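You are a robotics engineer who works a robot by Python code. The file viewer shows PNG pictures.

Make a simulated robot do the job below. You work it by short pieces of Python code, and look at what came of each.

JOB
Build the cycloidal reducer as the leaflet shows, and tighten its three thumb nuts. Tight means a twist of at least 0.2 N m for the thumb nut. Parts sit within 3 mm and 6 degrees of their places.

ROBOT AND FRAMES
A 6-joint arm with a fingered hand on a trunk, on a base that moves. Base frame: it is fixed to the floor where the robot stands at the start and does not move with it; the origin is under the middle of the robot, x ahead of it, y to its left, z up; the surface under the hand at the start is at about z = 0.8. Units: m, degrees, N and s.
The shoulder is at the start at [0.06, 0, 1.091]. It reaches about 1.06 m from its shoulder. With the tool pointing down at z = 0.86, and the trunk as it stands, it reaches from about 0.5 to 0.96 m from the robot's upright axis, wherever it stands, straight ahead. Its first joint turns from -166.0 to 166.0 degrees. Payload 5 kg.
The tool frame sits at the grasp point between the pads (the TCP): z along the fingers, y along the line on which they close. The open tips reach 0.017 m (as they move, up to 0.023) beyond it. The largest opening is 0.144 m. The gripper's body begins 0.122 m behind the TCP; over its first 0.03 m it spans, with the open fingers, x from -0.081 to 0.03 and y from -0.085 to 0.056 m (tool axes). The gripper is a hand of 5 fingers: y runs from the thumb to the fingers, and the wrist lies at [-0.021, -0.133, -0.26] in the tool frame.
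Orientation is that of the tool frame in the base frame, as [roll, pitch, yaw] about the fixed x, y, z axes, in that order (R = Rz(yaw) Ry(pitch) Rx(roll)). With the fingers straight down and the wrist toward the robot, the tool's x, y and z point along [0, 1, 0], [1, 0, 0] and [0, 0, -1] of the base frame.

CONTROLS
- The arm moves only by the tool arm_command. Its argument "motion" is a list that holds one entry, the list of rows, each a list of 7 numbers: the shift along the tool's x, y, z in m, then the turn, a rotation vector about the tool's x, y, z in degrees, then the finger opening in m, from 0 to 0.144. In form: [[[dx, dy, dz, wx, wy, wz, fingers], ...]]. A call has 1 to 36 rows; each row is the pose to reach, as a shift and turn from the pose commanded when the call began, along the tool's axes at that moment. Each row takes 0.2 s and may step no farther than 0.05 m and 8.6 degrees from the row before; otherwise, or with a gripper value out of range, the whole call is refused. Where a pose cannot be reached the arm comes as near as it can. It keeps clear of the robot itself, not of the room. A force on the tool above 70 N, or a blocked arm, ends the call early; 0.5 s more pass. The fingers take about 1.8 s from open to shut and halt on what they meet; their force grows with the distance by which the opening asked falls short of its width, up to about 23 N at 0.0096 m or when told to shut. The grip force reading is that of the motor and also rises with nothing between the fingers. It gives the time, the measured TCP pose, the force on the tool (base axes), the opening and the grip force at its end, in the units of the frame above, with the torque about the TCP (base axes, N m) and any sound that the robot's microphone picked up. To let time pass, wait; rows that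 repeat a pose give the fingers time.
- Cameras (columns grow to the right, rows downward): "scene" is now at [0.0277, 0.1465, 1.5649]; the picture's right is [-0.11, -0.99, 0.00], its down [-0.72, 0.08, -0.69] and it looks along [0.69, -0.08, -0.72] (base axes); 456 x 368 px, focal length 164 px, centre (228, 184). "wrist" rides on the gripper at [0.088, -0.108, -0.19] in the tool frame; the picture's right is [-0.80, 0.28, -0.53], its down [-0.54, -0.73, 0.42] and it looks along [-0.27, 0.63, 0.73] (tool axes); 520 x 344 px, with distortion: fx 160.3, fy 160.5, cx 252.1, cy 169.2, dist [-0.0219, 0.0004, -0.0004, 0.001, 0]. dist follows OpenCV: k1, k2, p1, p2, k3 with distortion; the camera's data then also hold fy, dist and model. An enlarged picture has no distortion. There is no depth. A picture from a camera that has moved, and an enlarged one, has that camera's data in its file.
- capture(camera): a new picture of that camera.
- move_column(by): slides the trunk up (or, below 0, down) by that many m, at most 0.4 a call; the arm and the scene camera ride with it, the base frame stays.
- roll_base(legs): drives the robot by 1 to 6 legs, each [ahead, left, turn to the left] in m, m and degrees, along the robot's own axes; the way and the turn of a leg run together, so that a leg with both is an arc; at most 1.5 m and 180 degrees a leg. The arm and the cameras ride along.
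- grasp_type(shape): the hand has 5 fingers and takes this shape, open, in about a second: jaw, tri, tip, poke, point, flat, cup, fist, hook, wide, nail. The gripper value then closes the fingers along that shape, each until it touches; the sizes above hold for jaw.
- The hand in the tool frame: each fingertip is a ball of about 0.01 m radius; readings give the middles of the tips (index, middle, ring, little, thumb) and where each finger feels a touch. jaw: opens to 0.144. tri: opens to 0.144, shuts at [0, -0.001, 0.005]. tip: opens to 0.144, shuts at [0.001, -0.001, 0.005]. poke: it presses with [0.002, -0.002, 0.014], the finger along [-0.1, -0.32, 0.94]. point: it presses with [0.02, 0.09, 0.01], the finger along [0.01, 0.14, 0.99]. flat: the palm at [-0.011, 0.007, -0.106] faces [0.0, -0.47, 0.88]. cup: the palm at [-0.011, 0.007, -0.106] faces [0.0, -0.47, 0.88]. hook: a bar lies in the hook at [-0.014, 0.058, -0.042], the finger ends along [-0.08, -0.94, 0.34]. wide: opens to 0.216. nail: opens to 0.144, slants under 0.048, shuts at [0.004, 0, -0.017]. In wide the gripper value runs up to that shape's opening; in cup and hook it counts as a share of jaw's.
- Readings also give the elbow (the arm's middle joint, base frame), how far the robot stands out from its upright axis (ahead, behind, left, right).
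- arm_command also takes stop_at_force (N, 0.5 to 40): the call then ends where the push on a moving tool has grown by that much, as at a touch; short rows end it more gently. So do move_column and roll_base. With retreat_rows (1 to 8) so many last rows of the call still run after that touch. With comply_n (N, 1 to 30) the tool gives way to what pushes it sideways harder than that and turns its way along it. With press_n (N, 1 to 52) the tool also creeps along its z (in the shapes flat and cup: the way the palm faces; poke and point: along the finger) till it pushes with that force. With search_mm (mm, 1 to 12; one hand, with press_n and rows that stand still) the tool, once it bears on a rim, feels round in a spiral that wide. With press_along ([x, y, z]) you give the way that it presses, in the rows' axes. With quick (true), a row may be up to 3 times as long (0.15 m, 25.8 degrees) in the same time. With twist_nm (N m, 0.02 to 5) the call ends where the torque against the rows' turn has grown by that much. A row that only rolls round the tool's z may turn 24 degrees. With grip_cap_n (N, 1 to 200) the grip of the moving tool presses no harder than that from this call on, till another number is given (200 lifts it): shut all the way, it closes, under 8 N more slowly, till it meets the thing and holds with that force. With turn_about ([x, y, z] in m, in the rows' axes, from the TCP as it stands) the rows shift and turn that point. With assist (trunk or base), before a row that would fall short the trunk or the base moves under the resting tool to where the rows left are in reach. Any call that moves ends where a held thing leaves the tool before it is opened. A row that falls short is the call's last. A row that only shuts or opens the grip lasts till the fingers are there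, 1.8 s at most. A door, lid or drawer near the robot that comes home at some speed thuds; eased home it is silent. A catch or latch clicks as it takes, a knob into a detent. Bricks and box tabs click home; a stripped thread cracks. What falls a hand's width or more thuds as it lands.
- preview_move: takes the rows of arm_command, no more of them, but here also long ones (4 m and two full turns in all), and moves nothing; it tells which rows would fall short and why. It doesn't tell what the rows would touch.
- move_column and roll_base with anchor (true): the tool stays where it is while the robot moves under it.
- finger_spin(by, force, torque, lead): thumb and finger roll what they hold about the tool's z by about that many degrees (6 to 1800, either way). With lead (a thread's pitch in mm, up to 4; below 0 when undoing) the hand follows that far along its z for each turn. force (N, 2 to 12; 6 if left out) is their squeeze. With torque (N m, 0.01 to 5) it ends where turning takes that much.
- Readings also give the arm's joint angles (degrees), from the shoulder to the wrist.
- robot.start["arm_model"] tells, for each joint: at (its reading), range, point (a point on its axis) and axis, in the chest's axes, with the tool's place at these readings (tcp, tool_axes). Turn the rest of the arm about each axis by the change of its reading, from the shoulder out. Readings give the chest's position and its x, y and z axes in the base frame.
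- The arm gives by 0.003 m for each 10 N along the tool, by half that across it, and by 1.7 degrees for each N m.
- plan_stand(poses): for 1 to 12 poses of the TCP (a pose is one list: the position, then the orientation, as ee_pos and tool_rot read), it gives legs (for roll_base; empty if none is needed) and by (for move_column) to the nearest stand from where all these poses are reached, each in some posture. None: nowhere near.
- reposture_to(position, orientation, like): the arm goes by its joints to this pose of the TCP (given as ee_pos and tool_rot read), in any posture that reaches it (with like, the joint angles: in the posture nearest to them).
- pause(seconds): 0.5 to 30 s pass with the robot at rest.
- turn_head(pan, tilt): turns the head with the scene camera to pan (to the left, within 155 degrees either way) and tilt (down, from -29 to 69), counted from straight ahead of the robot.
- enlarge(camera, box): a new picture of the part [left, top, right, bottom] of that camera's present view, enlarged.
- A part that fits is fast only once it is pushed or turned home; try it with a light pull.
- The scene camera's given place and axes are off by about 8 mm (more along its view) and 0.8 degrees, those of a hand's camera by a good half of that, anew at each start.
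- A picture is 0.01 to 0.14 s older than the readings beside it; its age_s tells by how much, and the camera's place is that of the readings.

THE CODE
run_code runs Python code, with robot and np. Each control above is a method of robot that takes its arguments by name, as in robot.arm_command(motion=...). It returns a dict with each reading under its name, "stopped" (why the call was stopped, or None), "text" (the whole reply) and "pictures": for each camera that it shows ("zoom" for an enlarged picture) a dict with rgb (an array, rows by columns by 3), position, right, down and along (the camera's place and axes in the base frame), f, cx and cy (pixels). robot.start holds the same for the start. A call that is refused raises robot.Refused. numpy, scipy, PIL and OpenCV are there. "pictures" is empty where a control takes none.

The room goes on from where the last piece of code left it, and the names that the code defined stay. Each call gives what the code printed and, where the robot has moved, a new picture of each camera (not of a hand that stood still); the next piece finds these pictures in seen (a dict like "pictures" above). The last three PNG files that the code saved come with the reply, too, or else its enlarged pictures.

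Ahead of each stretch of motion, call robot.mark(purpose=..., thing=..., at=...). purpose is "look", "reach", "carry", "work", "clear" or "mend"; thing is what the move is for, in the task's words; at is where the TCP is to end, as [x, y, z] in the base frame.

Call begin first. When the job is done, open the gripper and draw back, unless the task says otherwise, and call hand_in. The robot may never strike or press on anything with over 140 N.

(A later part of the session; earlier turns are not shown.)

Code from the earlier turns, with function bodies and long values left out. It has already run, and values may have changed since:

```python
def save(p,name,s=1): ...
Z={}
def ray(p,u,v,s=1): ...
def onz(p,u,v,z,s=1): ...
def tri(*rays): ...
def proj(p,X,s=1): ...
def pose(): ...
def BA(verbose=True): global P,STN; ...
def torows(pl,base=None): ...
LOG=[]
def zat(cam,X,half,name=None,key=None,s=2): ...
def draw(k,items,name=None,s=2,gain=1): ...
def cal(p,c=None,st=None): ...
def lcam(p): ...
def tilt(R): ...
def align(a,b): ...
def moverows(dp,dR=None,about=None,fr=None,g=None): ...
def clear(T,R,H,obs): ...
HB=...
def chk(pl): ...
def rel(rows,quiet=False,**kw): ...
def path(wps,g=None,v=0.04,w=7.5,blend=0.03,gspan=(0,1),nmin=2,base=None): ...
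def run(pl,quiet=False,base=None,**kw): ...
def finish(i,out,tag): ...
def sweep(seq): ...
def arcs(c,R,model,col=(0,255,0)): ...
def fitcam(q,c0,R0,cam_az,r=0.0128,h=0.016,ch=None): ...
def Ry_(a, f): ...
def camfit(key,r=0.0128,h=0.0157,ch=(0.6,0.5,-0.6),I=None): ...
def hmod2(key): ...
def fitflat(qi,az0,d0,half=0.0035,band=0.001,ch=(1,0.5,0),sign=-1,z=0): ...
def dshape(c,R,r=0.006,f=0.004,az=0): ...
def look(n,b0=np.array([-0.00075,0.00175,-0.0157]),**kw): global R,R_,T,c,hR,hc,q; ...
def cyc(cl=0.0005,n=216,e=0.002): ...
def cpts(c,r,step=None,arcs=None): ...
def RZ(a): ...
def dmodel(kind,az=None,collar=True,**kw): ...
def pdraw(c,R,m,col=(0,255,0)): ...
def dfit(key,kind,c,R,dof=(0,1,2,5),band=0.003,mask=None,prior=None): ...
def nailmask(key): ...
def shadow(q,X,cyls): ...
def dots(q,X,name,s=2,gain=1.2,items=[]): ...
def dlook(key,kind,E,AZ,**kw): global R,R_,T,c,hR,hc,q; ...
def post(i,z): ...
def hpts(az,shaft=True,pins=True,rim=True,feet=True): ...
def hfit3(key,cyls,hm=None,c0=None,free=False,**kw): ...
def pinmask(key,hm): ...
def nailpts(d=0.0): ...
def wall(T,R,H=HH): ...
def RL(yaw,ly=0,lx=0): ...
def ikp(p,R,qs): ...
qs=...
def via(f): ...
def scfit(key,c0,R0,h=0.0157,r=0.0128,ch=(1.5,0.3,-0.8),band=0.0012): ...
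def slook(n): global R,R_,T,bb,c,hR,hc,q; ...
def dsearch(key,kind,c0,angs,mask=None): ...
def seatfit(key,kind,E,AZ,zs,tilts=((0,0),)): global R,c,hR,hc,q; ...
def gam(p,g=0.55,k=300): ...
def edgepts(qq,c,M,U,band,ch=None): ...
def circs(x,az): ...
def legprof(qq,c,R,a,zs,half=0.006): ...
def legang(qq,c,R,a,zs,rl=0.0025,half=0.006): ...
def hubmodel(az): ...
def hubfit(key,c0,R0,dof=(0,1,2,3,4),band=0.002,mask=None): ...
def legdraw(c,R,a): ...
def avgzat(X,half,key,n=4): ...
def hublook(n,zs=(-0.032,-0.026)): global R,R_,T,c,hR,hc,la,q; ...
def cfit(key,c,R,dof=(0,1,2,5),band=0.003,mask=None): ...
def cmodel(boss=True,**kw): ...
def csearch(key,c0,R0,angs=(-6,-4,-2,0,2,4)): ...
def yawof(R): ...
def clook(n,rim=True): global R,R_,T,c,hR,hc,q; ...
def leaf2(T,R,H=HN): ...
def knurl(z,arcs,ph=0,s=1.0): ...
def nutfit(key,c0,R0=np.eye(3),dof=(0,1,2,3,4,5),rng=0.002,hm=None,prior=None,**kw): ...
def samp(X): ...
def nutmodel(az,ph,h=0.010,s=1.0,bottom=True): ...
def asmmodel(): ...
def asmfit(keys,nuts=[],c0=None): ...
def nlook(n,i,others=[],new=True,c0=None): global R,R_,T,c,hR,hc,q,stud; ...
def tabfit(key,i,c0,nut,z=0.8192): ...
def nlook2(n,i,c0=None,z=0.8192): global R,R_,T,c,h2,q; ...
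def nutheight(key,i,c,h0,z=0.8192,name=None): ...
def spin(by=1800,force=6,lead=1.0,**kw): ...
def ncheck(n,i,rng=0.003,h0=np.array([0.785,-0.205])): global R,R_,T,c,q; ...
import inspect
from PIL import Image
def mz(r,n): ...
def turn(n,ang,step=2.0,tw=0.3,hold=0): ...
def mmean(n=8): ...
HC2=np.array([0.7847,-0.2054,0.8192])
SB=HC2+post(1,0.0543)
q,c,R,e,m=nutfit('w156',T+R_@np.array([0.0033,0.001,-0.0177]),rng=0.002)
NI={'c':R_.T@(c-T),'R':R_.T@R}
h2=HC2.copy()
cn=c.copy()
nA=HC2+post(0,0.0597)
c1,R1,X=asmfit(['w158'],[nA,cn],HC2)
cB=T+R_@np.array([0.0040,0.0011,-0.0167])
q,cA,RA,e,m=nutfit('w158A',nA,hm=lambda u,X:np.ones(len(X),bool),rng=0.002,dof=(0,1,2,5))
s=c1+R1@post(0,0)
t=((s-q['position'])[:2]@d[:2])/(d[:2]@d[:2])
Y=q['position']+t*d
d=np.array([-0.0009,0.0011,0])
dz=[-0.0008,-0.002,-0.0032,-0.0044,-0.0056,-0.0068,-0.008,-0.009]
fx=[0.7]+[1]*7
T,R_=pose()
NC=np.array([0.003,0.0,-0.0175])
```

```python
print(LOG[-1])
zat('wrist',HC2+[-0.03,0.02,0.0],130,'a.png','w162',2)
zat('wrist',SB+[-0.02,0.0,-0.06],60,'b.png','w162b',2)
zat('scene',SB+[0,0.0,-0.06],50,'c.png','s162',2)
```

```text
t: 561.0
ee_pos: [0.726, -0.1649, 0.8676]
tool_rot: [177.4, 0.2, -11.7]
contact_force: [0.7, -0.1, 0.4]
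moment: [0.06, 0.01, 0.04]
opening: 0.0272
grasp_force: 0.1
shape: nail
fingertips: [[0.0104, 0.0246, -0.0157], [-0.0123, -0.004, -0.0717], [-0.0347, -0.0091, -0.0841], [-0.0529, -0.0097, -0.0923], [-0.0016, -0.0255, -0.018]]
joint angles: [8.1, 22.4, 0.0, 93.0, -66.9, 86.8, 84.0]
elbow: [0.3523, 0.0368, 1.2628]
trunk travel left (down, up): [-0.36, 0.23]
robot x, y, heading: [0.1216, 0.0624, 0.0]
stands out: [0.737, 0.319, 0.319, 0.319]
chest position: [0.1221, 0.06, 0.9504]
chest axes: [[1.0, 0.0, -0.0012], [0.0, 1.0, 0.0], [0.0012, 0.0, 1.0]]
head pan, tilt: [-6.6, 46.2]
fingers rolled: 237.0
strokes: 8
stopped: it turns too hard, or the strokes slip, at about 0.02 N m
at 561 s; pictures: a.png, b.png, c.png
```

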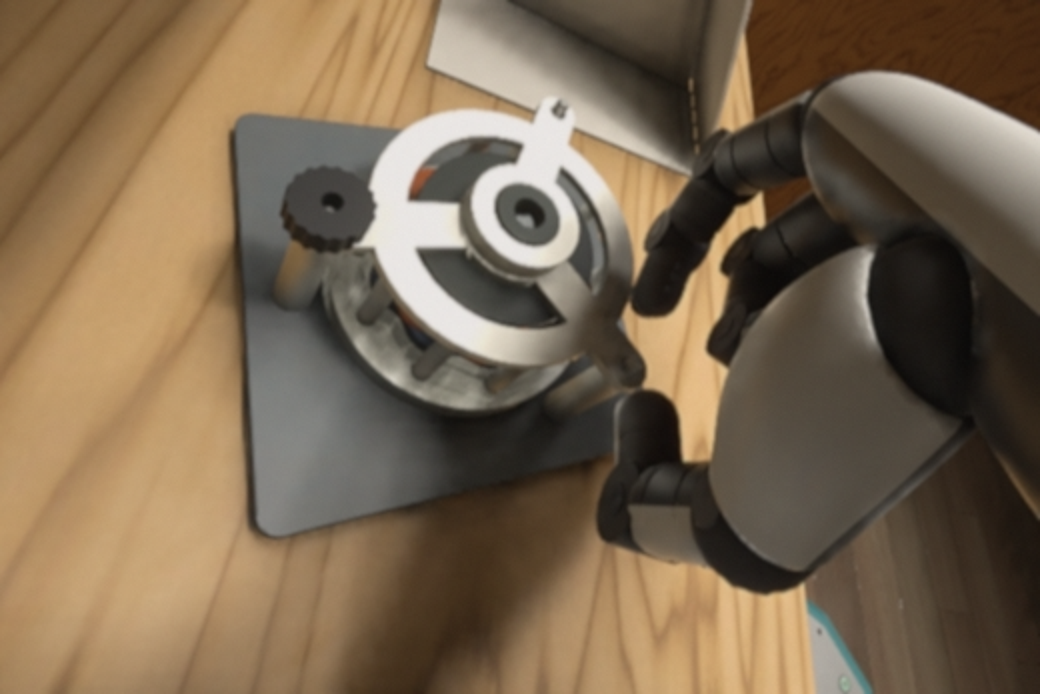

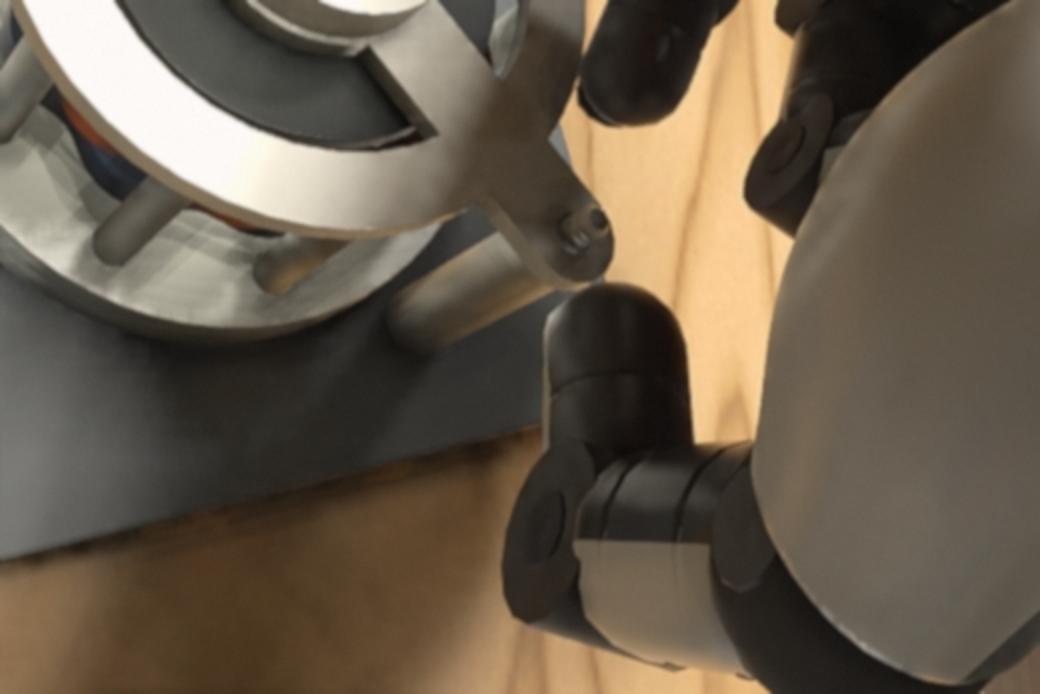

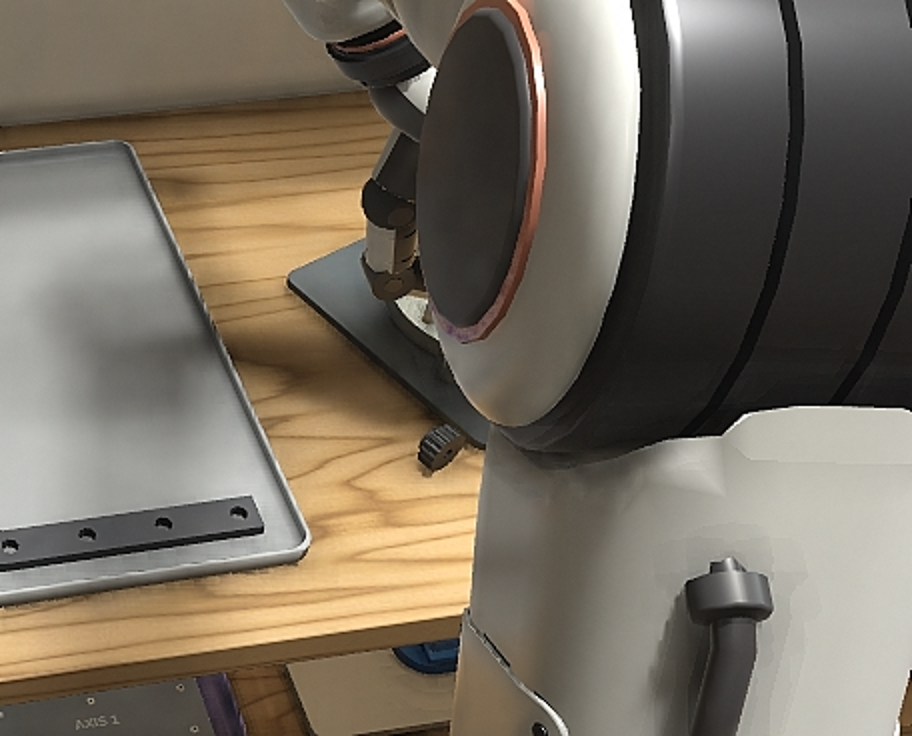

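```python
ps=Z['s162'];X=onz(cal(ps),np.array([[441/2,448/2]]),0.8+0.013) if False else None
print(ps['rgb'].shape)
```

```text
(368, 456, 3)
at 561 s; pictures: none, as the robot has not moved
```

```python
X=onz(cal(ps),441,448,0.8+0.014,2);print(X)
ims=[np.asarray(zat('scene',X,14,None,'s163')['rgb']).astype(float) for i in range(4)];Z['s163']['rgb']=np.mean(ims,0);save(gam(Z['s163']),'a.png',2)
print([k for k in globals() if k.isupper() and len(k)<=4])
```

```text
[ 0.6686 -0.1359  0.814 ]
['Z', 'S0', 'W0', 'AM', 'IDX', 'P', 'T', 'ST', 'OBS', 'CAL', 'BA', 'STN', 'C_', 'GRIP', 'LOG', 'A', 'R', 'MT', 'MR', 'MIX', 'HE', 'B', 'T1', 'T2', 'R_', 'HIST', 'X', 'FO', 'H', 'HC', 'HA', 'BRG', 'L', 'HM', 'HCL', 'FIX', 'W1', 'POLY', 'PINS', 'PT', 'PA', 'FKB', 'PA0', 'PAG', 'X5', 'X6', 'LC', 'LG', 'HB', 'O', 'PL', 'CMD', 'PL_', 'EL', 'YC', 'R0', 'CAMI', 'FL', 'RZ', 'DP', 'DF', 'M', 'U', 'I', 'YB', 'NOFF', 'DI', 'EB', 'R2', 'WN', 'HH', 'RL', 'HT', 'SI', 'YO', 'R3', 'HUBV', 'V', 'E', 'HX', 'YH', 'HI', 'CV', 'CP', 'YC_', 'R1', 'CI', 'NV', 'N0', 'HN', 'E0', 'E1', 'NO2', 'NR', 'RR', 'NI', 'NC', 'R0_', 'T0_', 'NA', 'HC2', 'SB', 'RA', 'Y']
at 561 s; pictures: a.png
```

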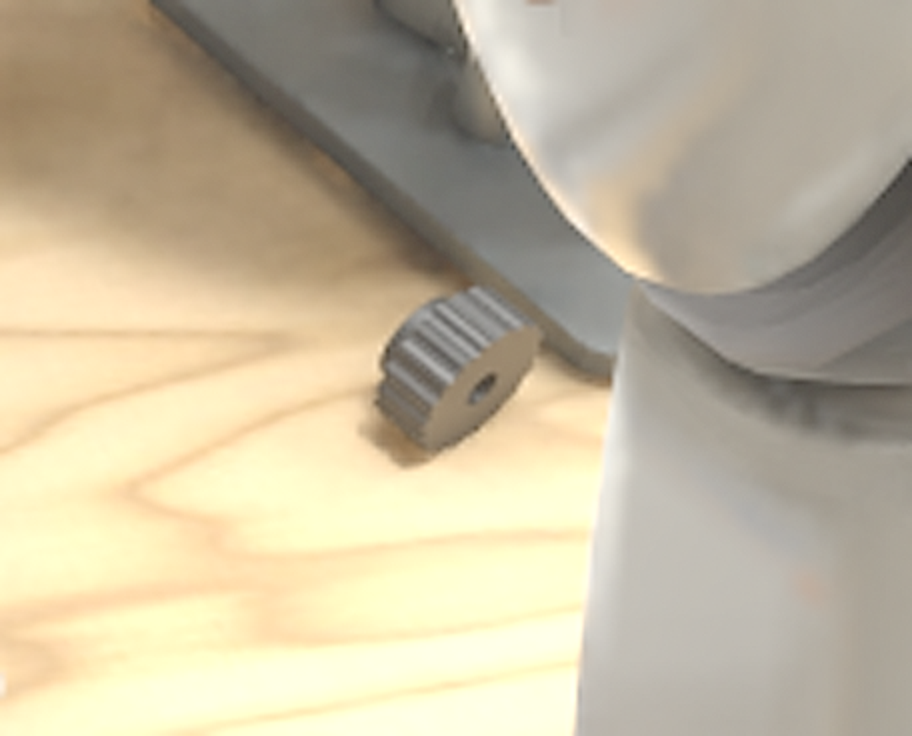

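```python
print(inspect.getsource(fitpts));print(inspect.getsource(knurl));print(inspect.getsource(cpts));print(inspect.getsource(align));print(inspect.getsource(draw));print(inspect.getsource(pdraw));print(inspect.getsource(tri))
print(STN)
qs=cal(Z['s163']);qw=lcam('w162');qw2=lcam('w162b')
for z in (0.800,0.805,0.810):
    print(z,'wrist plate edge',[onz(qw,u,v,z,2).round(4)[:2] for u,v in[(236,116),(255,535),(610,452)]],[onz(qw2,u,v,z,2).round(4)[:2] for u,v in[(0,557),(540,422)]])
    print('  scene',[onz(qs,u,v,z,2).round(4)[:2] for u,v in[(165,0),(575,345),(610,356)]], onz(cal(Z['s162']),287,278,z,2).round(4),'hole',onz(qs,484,386,z+0.007,2).round(4))
```

```text
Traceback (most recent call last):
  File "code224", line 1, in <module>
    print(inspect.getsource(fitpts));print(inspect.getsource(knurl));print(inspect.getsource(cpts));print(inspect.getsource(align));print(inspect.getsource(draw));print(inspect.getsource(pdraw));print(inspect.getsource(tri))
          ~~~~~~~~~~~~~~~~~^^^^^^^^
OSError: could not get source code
at 561 s; pictures: none, as the robot has not moved
```

```python
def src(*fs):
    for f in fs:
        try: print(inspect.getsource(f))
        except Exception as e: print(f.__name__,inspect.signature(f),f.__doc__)
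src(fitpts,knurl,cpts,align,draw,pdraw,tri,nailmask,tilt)
print(STN)
qs=cal(Z['s163']);qw=lcam('w162');qw2=lcam('w162b')
for z in (0.800,0.805,0.810):
    print(z,'wrist plate edge',[onz(qw,u,v,z,2).round(4)[:2] for u,v in[(236,116),(255,535),(610,452)]],[onz(qw2,u,v,z,2).round(4)[:2] for u,v in[(0,557),(540,422)]])
    print('  scene',[onz(qs,u,v,z,2).round(4)[:2] for u,v in[(165,0),(575,345),(610,356)]], onz(cal(Z['s162']),287,278,z,2).round(4),'hole',onz(qs,484,386,z+0.007,2).round(4))
```

```text
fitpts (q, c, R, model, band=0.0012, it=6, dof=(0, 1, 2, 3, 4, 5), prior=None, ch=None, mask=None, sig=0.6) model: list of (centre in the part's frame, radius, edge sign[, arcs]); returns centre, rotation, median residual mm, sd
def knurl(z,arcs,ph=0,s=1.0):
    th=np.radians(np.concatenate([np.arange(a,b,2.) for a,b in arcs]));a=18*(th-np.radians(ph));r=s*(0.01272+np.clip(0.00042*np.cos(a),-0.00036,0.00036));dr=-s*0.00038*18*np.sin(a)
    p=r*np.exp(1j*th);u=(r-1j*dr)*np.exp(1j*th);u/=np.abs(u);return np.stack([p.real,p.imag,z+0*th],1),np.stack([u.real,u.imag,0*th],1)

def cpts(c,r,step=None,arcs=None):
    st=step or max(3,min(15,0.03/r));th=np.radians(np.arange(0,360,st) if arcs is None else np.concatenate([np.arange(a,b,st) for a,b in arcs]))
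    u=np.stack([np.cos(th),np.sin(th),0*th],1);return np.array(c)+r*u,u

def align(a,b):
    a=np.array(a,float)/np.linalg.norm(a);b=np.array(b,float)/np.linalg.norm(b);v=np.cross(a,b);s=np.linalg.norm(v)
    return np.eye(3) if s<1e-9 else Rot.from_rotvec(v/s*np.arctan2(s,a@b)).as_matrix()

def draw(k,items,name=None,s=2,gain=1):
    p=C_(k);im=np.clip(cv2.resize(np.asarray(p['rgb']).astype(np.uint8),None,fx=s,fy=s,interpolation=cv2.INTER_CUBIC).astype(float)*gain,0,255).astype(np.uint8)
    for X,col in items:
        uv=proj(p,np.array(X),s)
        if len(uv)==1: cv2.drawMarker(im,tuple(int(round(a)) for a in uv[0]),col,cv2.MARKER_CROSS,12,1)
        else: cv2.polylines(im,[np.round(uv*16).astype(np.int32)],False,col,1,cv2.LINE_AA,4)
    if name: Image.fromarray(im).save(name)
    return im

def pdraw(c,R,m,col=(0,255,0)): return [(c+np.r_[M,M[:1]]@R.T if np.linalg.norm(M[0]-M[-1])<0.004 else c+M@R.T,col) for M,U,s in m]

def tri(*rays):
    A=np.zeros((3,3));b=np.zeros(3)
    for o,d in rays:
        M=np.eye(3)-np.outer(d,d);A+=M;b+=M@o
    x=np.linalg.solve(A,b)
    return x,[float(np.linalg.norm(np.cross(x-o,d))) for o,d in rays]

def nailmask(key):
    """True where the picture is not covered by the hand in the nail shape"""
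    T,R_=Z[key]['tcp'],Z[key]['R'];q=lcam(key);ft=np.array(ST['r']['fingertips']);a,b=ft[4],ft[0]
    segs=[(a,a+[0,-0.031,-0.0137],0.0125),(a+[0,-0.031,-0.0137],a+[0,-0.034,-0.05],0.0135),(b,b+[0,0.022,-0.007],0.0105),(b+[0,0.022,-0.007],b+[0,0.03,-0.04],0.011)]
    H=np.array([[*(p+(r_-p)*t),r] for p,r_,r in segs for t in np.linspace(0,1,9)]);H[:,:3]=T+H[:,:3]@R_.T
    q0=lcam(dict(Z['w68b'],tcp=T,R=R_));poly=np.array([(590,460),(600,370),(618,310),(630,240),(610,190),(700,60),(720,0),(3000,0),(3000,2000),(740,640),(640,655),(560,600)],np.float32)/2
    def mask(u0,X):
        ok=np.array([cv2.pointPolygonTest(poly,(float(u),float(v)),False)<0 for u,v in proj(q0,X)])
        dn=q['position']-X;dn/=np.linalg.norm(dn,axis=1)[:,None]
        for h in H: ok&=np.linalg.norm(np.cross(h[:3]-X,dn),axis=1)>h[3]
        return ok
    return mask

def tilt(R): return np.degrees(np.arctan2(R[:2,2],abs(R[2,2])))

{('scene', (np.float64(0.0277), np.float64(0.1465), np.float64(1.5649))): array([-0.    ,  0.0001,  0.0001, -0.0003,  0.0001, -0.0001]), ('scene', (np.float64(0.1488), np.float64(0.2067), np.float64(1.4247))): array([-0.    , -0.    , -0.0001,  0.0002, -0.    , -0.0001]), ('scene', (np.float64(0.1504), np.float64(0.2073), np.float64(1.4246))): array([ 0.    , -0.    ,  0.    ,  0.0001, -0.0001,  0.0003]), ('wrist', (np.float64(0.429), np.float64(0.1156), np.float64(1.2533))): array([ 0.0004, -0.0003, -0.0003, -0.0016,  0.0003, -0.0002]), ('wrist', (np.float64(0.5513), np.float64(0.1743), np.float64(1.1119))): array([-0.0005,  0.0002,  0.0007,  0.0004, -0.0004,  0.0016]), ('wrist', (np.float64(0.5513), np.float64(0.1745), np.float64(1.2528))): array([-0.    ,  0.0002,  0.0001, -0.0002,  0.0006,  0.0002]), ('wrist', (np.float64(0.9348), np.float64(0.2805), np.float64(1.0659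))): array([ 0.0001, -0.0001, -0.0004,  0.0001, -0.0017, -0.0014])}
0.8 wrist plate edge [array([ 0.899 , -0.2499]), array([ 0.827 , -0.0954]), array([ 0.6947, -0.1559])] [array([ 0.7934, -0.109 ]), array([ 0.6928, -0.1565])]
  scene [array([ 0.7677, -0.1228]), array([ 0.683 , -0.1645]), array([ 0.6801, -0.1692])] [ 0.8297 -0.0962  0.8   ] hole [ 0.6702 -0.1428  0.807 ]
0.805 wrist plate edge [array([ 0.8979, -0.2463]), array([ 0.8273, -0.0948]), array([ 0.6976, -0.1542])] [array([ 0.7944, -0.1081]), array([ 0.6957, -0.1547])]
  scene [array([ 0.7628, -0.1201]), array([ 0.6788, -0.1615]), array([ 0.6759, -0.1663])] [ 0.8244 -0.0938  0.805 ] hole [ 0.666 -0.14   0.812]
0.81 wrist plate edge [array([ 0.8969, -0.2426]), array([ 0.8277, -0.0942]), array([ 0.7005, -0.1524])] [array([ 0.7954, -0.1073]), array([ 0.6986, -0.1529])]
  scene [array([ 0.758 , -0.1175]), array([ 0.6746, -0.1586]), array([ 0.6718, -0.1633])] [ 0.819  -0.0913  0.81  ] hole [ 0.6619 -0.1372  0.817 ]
at 561 s; pictures: none, as the robot has not moved
```

```python
qs=gam(cal(Z['s163']));c0=onz(qs,484,386,0.8093,2)
pts=np.array([(428,448),(427,425),(436,398),(455,372),(480,349),(505,332),(527,324),(540,332),(537,357),(523,385),(500,412),(470,437),(445,450)],float)
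from scipy.optimize import least_squares
def Rax(az,el=0): 
    a=np.array([np.cos(np.radians(az))*np.cos(np.radians(el)),np.sin(np.radians(az))*np.cos(np.radians(el)),np.sin(np.radians(el))]);x=np.cross([0,0,1],a);x/=np.linalg.norm(x);return np.c_[x,np.cross(a,x),a]
def res(x):
    R=Rax(x[2]);c=np.array([x[0],x[1],0.8093]);o=[]
    for u,v in pts:
        p,d=ray(qs,u,v,2);t=((c-p)@R[:,2])/(d@R[:,2]);o.append(np.linalg.norm(p+t*d-c)-0.0127)
    return np.array(o)*1000
s_=least_squares(res,[c0[0],c0[1],-130],x_scale=[0.001,0.001,3]);print(s_.x,s_.fun.round(1))
cf=np.array([*s_.x[:2],0.8093]);Rf=Rax(s_.x[2])
circ=lambda z,r:cf+np.r_[cpts((0,0,z),r,10)[0],cpts((0,0,z),r,10)[0][:1]]@Rf.T
draw(qs,[(circ(0,0.0127),(0,255,0)),(circ(-0.010,0.0127),(255,0,0)),(circ(-0.014,0.009),(0,0,255)),(circ(0,0.0033),(0,255,0))],'a.png',2);
```

```text
[   0.6679   -0.1411 -153.8172] [-0.  -1.   0.1  0.6  0.4  0.3  0.3 -0.3 -0.6  0.1  0.4  0.5  0.6]
at 561 s; pictures: a.png
```

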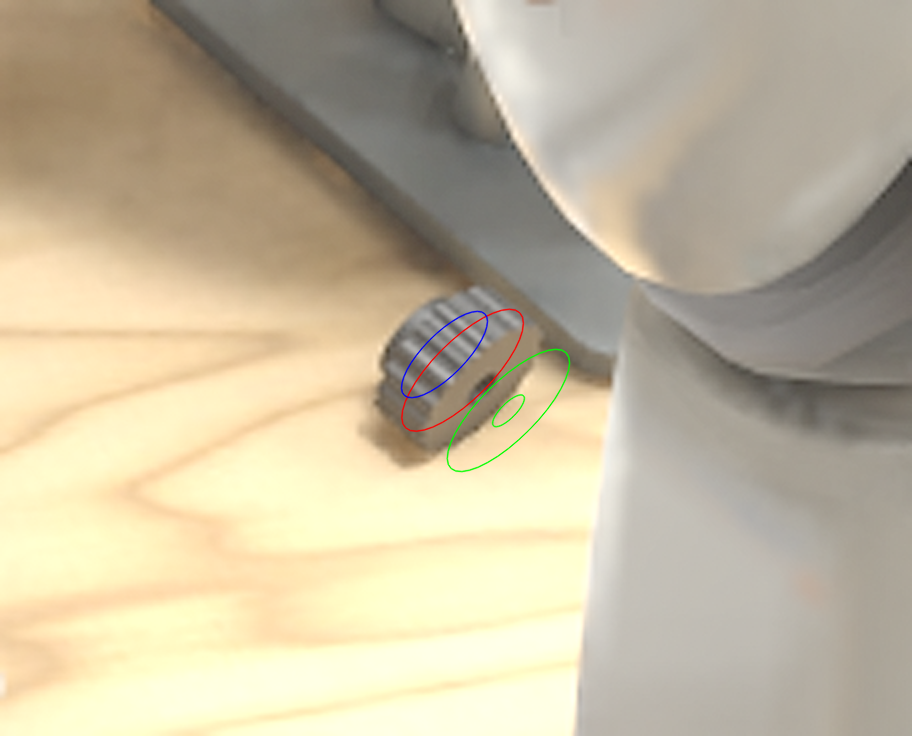

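```python
for k in ('w121b','w122b','w123b','w124b','w125b','w126b','w127b'):
    T,R_=Z[k]['tcp'],Z[k]['R']
    q,c,R,e,m=nutfit(k,T+R_@NC,rng=0.004);o=nutheight(k,0,c,np.array([0.785,-0.205]))
    print(k,T,'nut in tool',(R_.T@(c-T)*1000).round(1),'tilt',tilt(R).round(1),e,o)
ims=[np.asarray(gam(lcam(k))['rgb']).clip(0,255).astype('uint8') for k in('w122b','w123b','w160b','w161')]
Image.fromarray(np.concatenate([np.concatenate(ims[:2],1),np.concatenate(ims[2:],1)],0)).resize((1560,1040)).save('a.png')
```

```text
w121b [ 0.8456 -0.1777  0.8714] nut in tool [  2.7   0.5 -17.8] tilt [ 0.1 -0. ] (0.023, 264) (array([ 0.7837, -0.2053,  0.8192]), np.float64(69.49), array([ 1.91, -0.4 ]))
w122b [ 0.8437 -0.179   0.8657] nut in tool [  0.4   3.1 -15.1] tilt [-7.4 -7.3] (0.038, 203) (array([ 0.7837, -0.2051,  0.8192]), np.float64(67.19), array([ 0.36, -0.08]))
w123b [ 0.8441 -0.1781  0.8635] nut in tool [  3.    0.5 -18.6] tilt [ 0.1 -0.3] (0.021, 280) (array([ 0.784 , -0.2051,  0.8192]), np.float64(63.21), array([ 0.58, -0.12]))
w124b [ 0.8478 -0.1769  0.8579] nut in tool [  8.6 -11.1 -28.9] tilt [-9.7 -0.9] (0.045, 175) (array([ 0.7846, -0.2053,  0.8192]), np.float64(49.48), array([ 0.1 , -0.17]))
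w125b [ 0.8461 -0.1781  0.8613] nut in tool [  3.   -0.  -17.9] tilt [ 0.1 -0.3] (0.018, 286) (array([ 0.786 , -0.2058,  0.8192]), np.float64(59.75), array([ 0.06, -0.01]))
w126b [ 0.8494 -0.1786  0.8606] nut in tool [  3.7   5.1 -10.2] tilt [-4.7  0.5] (0.053, 211) (array([ 0.7875, -0.2037,  0.8192]), np.float64(57.95), array([ 4.77, -7.45]))
w127b [ 0.8462 -0.1793  0.8582] nut in tool [  3.   -0.2 -20.3] tilt [ 0.1 -0.2] (0.018, 285) (array([ 0.7849, -0.2056,  0.8192]), np.float64(59.71), array([0.22, 0.03]))
at 561 s; pictures: a.png
```

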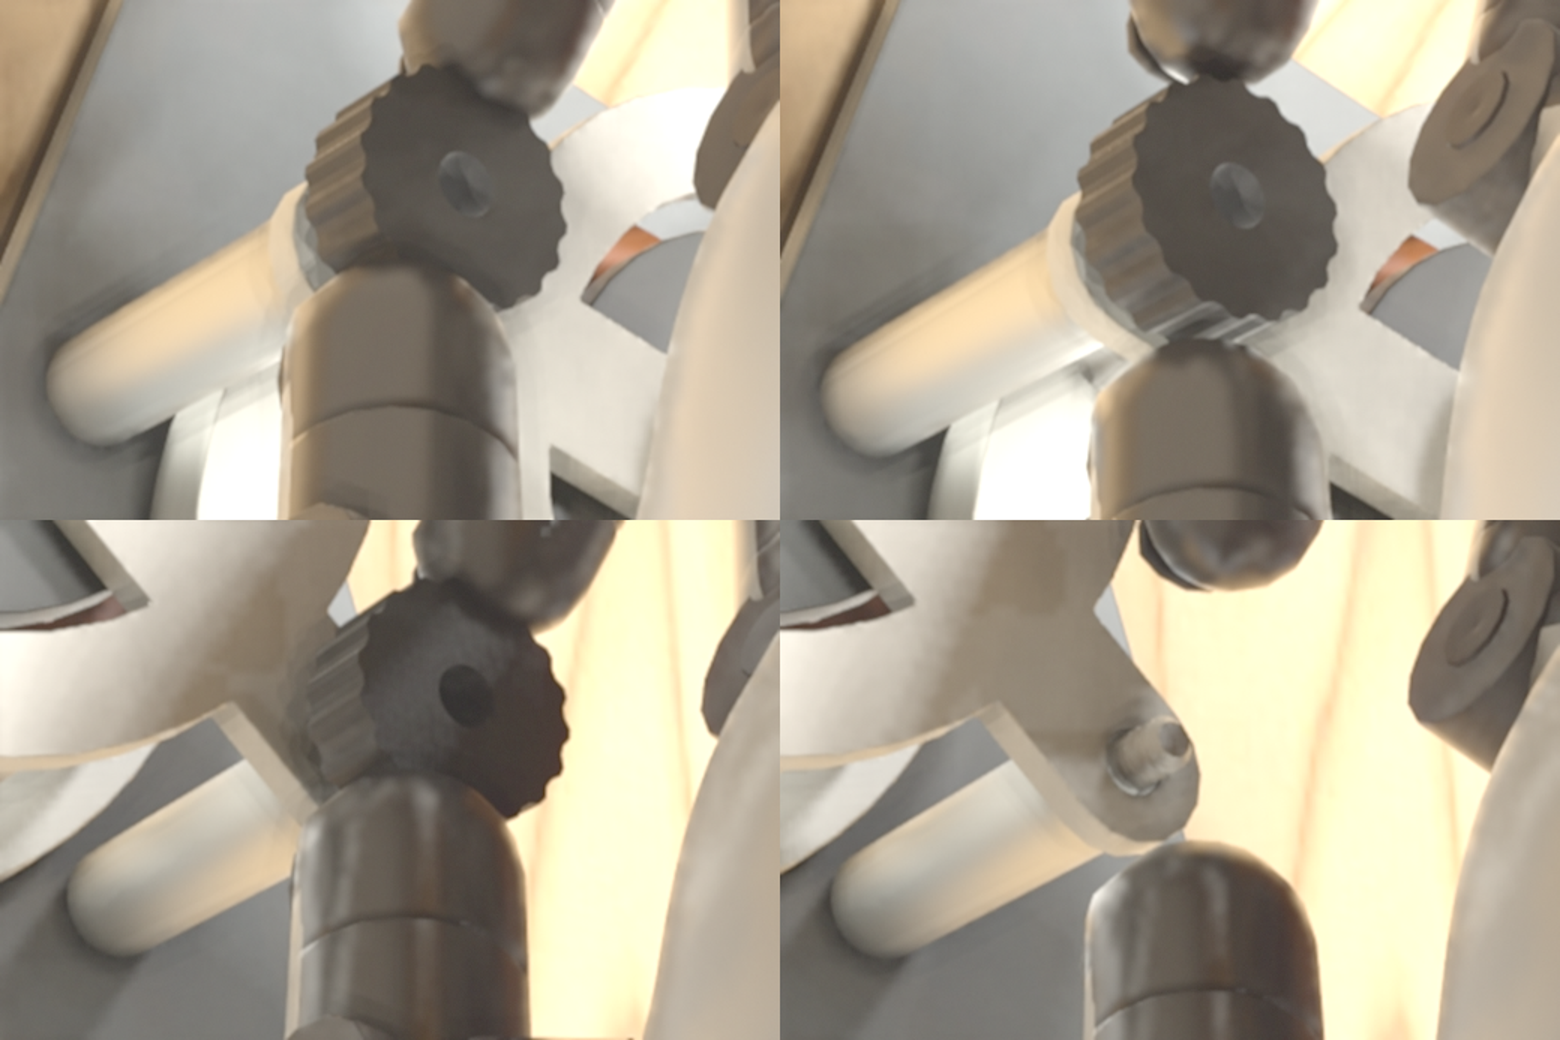

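```python
def U_(a): return np.array([np.cos(np.radians(a)),np.sin(np.radians(a)),0])
cf=np.array([0.6683,-0.1413,0.8143]);AZ=28
Rn=RL(AZ-90,0,2.6);P=cf-0.014*U_(AZ)-Rn@np.array([0.003,0.034,-0.016]);P[2]=0.826
obs=[(HC2+post(1,0),0.0095,0.8738),(HC2,0.058,0.866),(HC2,0.0225,0.878),(HC2+post(0,0),0.0135,0.88)]
T,R_=pose()
pl=path([(T+[-0.014,0.004,0.008],R_),(P+[0.004,0,0.05],RL(-50,0,2.6)),(P,Rn)],g=0.048,v=0.03,blend=0.015,gspan=(0.2,0.8),base=(T,R_))
chk(pl)
for p,R,g in pl: print(p.round(4),round(yawof(R)),round(g,3),[round(clear(p,R,H,obs)*1000) for H in(nailpts((g-0.032)/2),)],round(clear(p,R,HB,obs)*1000))
print(HB.shape,HB[:,:3].min(0),HB[:,:3].max(0))
P2=P+0.014*U_(AZ);P2[2]=0.796;print(round(clear(P2,Rn,nailpts(0.008),obs)*1000),round(clear(P2,Rn,HB,obs)*1000))
```

```text
n 9 end [  9.  36.  79. -65. 122. 104.   0.] j4max 94.0 j6min 87.0 step 7.0 leaflet 115
[ 0.7182 -0.1626  0.872 ] -12 0.027 [10] 48
[ 0.7088 -0.1568  0.8757] -17 0.028 [16] 52
[ 0.7042 -0.1508  0.8757] -24 0.032 [20] 52
[ 0.6996 -0.1448  0.8758] -31 0.036 [27] 52
[ 0.695  -0.1388  0.8759] -39 0.04 [34] 52
[ 0.6904 -0.1329  0.8759] -46 0.043 [40] 52
[ 0.6868 -0.1296  0.8625] -53 0.047 [37] 40
[ 0.6847 -0.1296  0.8357] -60 0.048 [33] 15
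[ 0.6839 -0.1296  0.826 ] -62 0.048 [32] 10
(735, 4) [-0.084  -0.1555 -0.3045] [ 0.088  0.056 -0.05 ]
38 10
at 561 s; pictures: none, as the robot has not moved
```

```python
robot.mark(purpose='mend',thing='thumb nut',at=[float(x) for x in P])
r=run(pl)
avgzat(cf,30,'w168',3);save(gam(Z['w168']),'a.png',2)
avgzat(cf+[0.02,-0.01,0],70,'w168b',2);save(gam(Z['w168b']),'b.png',2)
```

```text
t: 563.3 | ee_pos: [0.6841, -0.1306, 0.8265] | tool_rot: [177.4, -0.2, -62.3] | contact_force: [-0.1, -0.4, -0.2] | moment: [0.0, 0.02, -0.01] | opening: 0.0446 | grasp_force: 0.0 | joint angles: [9.5, 35.7, 0.0, 78.6, -64.8, 121.6, 104.5] | joints allow a turn about the tool's z of: [90.0, -120.0]
   index [ 0.0021  0.0344 -0.0166] thumb [ 0.0018 -0.0349 -0.0182] mid [ 0.0019 -0.0003 -0.0174]
at 563 s; pictures: scene, wrist, a.png, b.png
```

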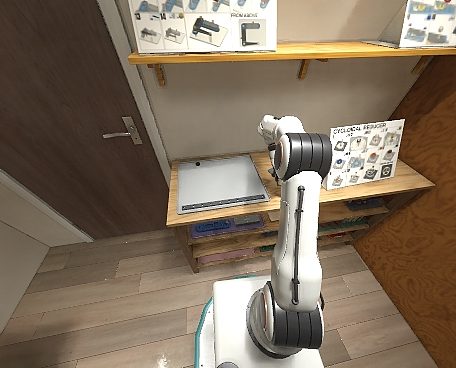

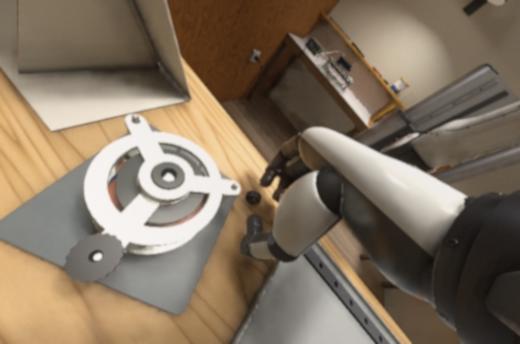

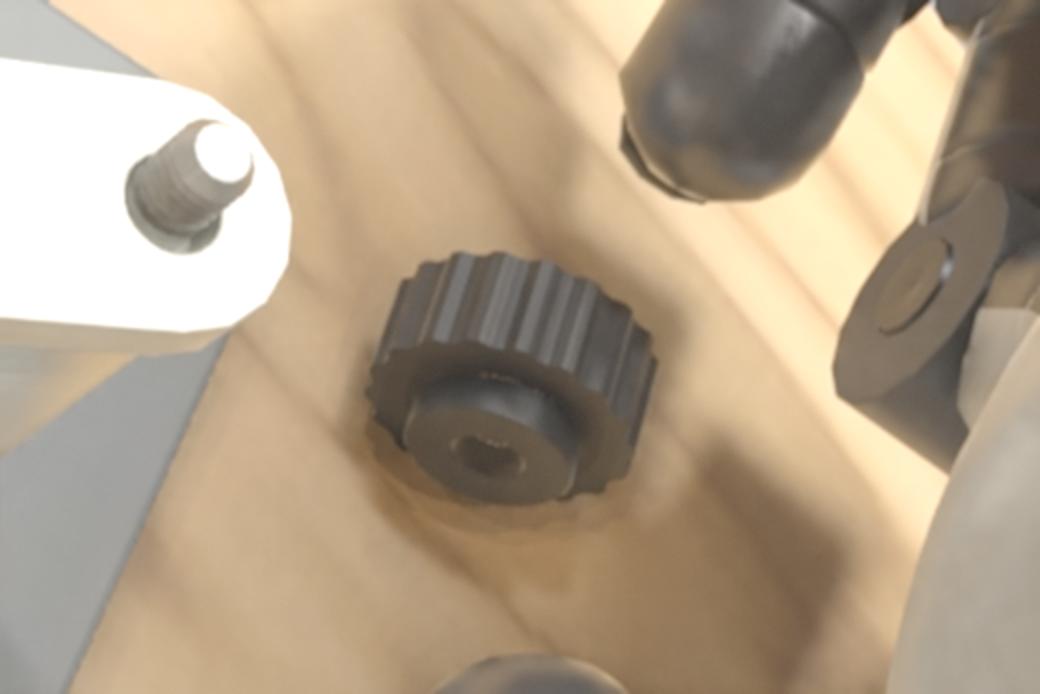

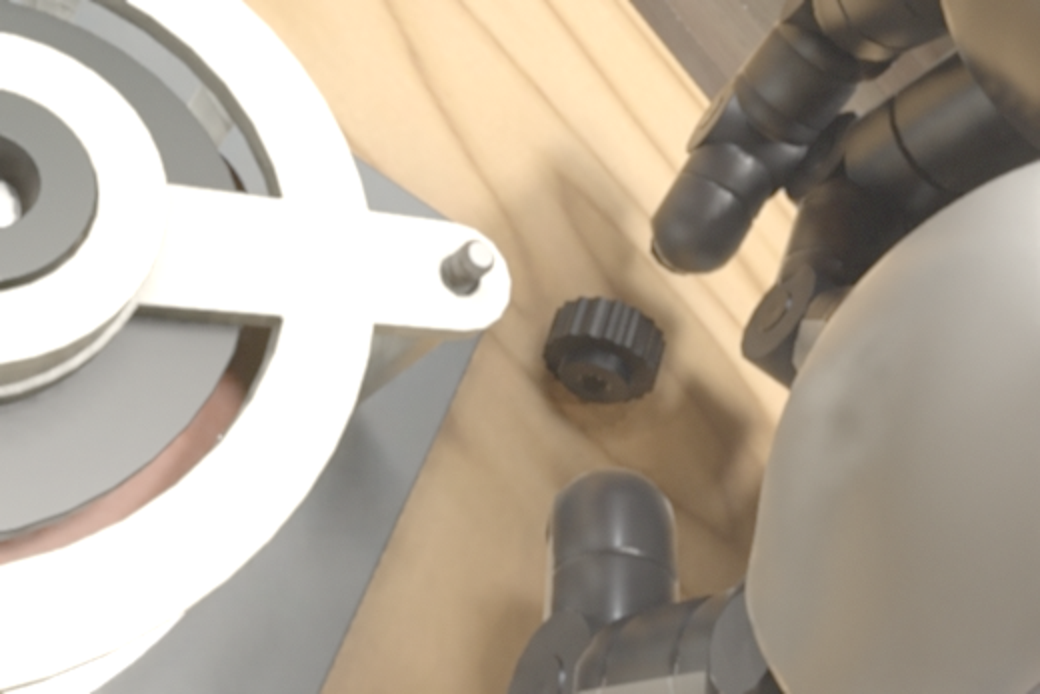

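```python
qw=gam(lcam('w168'))
top=[(402,281),(424,263),(462,252),(502,253),(546,261),(588,279),(626,306),(650,333),(657,362)]
bot=[(372,368),(392,349),(428,342),(468,343),(512,352),(551,368),(586,393),(614,423),(630,447),(622,476),(602,492),(367,392),(376,418)]
col=[(404,437),(412,460),(440,486),(480,502),(520,505),(555,497),(575,478),(572,455),(408,420)]
def res(x,show=False):
    R=Rax(x[3]);c=x[:3];o=[]
    for pts,z,r in((top,0,0.01308),(bot,-0.010,0.01308),(col,-x[4],x[5])):
        for u,v in pts:
            p,d=ray(qw,u,v,2);cc=c+z*R[:,2];t=((cc-p)@R[:,2])/(d@R[:,2]);o.append((np.linalg.norm(p+t*d-cc)-r)*0.7)
    o+=list((proj(qw,c-x[4]*R[:,2],2)[0]-[488,455])/12e3)
    return np.array(o)*1000
s_=least_squares(res,[*cf,-150,0.014,0.008],x_scale=[0.001]*3+[3,0.001,0.001]);print(s_.x.round(4),s_.fun.round(1))
x=s_.x;cf2=x[:3];Rf=Rax(x[3]);T,R_=pose();print('in tool',(R_.T@(cf2-T)*1000).round(1))
circ=lambda z,r:cf2+np.r_[cpts((0,0,z),r,10)[0],cpts((0,0,z),r,10)[0][:1]]@Rf.T
draw(qw,[(circ(0,0.0131),(0,255,0)),(circ(-0.010,0.0131),(255,0,0)),(circ(-x[4],x[5]),(0,0,255)),(circ(-x[4],0.0033),(0,255,0))],'a.png',2);
print('with the scene',tri(ray(cal(Z['s163']),484,386,2),(qw['position'],(cf2-qw['position'])/np.linalg.norm(cf2-qw['position']))))
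for z in(0.803,0.806):print([onz(lcam('w168b'),u,v,z,2).round(4) for u,v in[(480,335),(325,690)]])
```

```text
[   0.6633   -0.1407    0.8099 -152.3765    0.0134    0.0084] [-0.   0.   0.2  0.2  0.3  0.3  0.2  0.3  0.  -0.1  0.1 -0.1 -0.2 -0.2 -0.3 -0.6 -0.6 -0.1 -0.2 -0.2 -0.3 -0.4 -0.2 -0.   0.3  0.2 -0.2 -0.3  0.1
  0.3 -0.2 -0.1  0. ]
in tool [-0.8 22.3 17.6]
with the scene (array([ 0.6656, -0.1403,  0.8124]), [0.0005619957408322127, 0.0005619957408321465])
[array([ 0.6875, -0.1575,  0.803 ]), array([ 0.7567, -0.1236,  0.803 ])]
[array([ 0.6895, -0.1574,  0.806 ]), array([ 0.7578, -0.124 ,  0.806 ])]
at 563 s; pictures: a.png
```

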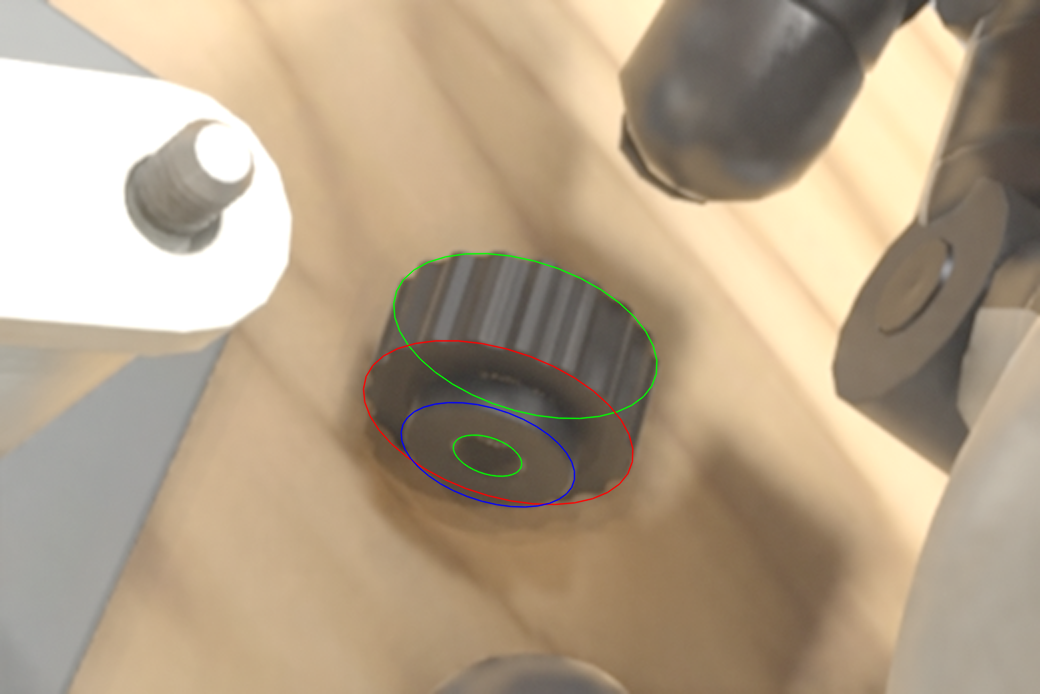

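```python
cf=np.array([0.6655,-0.1405,0.8125]);u=U_(27.6);T,R_=pose();ball=T+R_@np.array([0.0026,0.0344,-0.0165])
v=np.array([-u[1],u[0],0]);lat=(cf-ball)@v;gap=(cf-ball)@u-0.009;dz=0.8235-ball[2];print(lat,gap,dz)
robot.mark(purpose='mend',thing='thumb nut',at=[float(x) for x in T+lat*v+(gap+0.0095)*u+[0,0,dz]])
dp=[lat*v*f+np.array([0,0,dz*z])+s*u for f,z,s in[(0.6,0.2,0),(1,0.55,0),(1,0.85,0),(1,1,0.0012),(1,1,0.0035)]]
dp+=[lat*v+[0,0,dz]+s*u for s in np.linspace(0.0035,gap+0.0095,7)[1:]]
r=rel(torows(moverows(dp,g=0.048)))
avgzat(cf+0.02*u,30,'w170',3);save(gam(Z['w170']),'a.png',2)
```

```text
0.002439558671611148 0.0035416018759593503 -0.021052466959688765
t: 565.8 | ee_pos: [0.6941, -0.1221, 0.8049] | tool_rot: [177.4, -0.1, -62.2] | contact_force: [-0.5, -0.5, 0.7] | moment: [0.03, 0.01, 0.02] | opening: 0.0446 | grasp_force: 0.2 | joint angles: [8.6, 38.3, 0.0, 77.6, -63.2, 119.7, 106.8] | joints allow a turn about the tool's z of: [90.0, -120.0]
   index [ 0.0021  0.0344 -0.0166] thumb [ 0.0018 -0.0349 -0.0182] mid [ 0.0019 -0.0003 -0.0174]
at 566 s; pictures: scene, wrist, a.png
```

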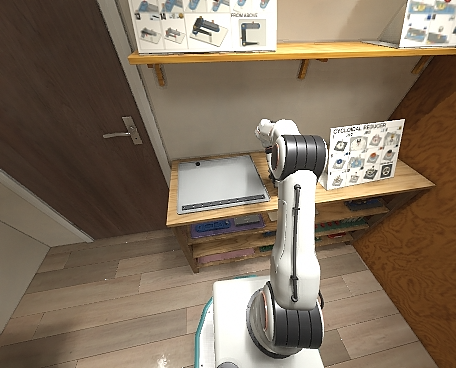

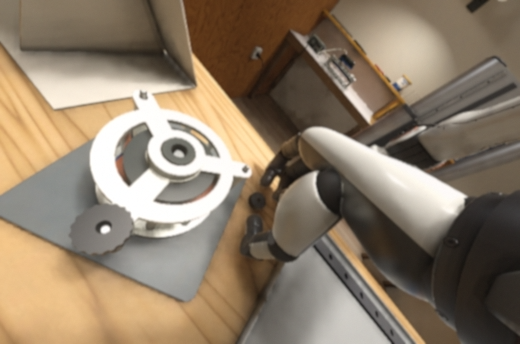

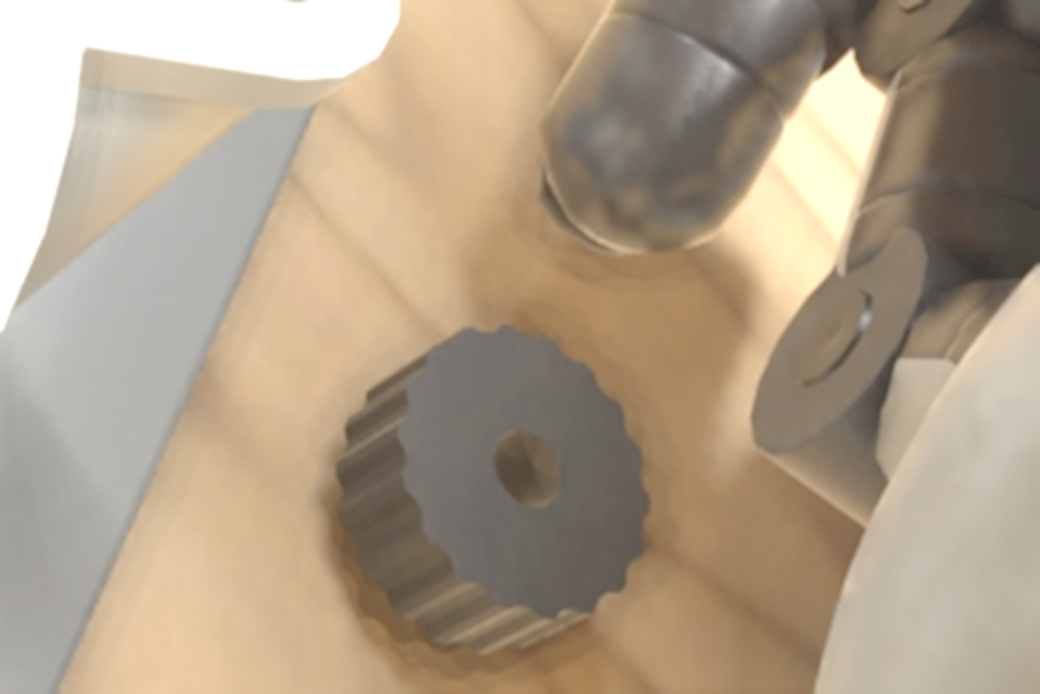

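```python
T,R_=pose();c0=onz(lcam('w170'),527,468,0.814,2)
q,c,R,e,m=nutfit('w170',c0,dof=(0,1,2,5),rng=0.001);print(c0,c,e,(R_.T@(c-T)*1000).round(1));draw(q,pdraw(c,R,m),'a.png',2)
```

```text
[ 0.6925 -0.1245  0.814 ] [ 0.6911 -0.1243  0.8123] (0.024, 267) [ 0.6  4.  -7.2]
at 566 s; pictures: a.png
```

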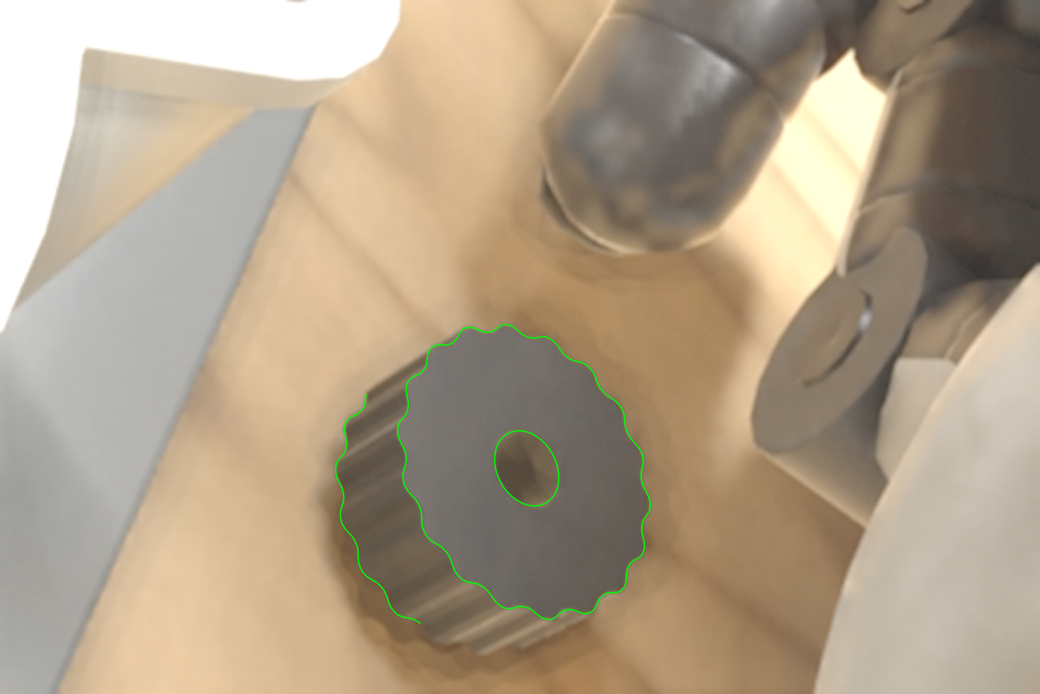

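```python
T,R_=pose();goal=c0-R_@np.array([0.0037,-0.001,-0.0205]);d=goal-T;print(d*1000);d[2]=0
robot.mark(purpose='mend',thing='thumb nut',at=[float(x) for x in goal])
dz=[-0.002,-0.005,-0.008,-0.010,-0.0115,-0.013,-0.0145];fx=[0.5,0.9,1,1,1,1,1];gs=[0.044,0.040,0.036,0.034,0.034,0.034,0.034]
r=rel(torows(moverows([d*f+[0,0,z] for f,z in zip(fx,dz)],g=gs)),stop_at_force=2.5)
T,R_=pose();avgzat(T,28,'w172',3)
q,c,R,e,m=nutfit('w172',c0,dof=(0,1,5),rng=0.002);print(c,e,(R_.T@(c-T)*1000).round(1));draw(q,pdraw(c,R,m),'a.png',2)
```

```text
[ -4.9981  -0.041  -11.34  ]
t: 567.7 | ee_pos: [0.689, -0.1205, 0.7929] | tool_rot: [177.5, -0.1, -62.1] | contact_force: [0.5, 0.0, 0.2] | moment: [0.0, -0.01, -0.01] | opening: 0.0282 | grasp_force: 7.8 | touch: [[0.004, 0.013, -0.0181], -, -, -, [0.0033, -0.0116, -0.0185]] | joint angles: [8.6, 38.3, 0.0, 79.3, -61.8, 117.5, 108.8] | joints allow a turn about the tool's z of: [90.0, -120.0] | stopped in row 7: the force on the tool changed by as much as was asked; the commanded pose now lies on the row's line, as far along as the tool got
   index [ 0.0038  0.0215 -0.0179] thumb [ 0.0025 -0.0231 -0.0187] mid [ 0.0032 -0.0008 -0.0183]
[ 0.6923 -0.1244  0.814 ] (0.069, 192) [  5.   -0.1 -21.1]
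at 568 s; pictures: scene, wrist, a.png
```

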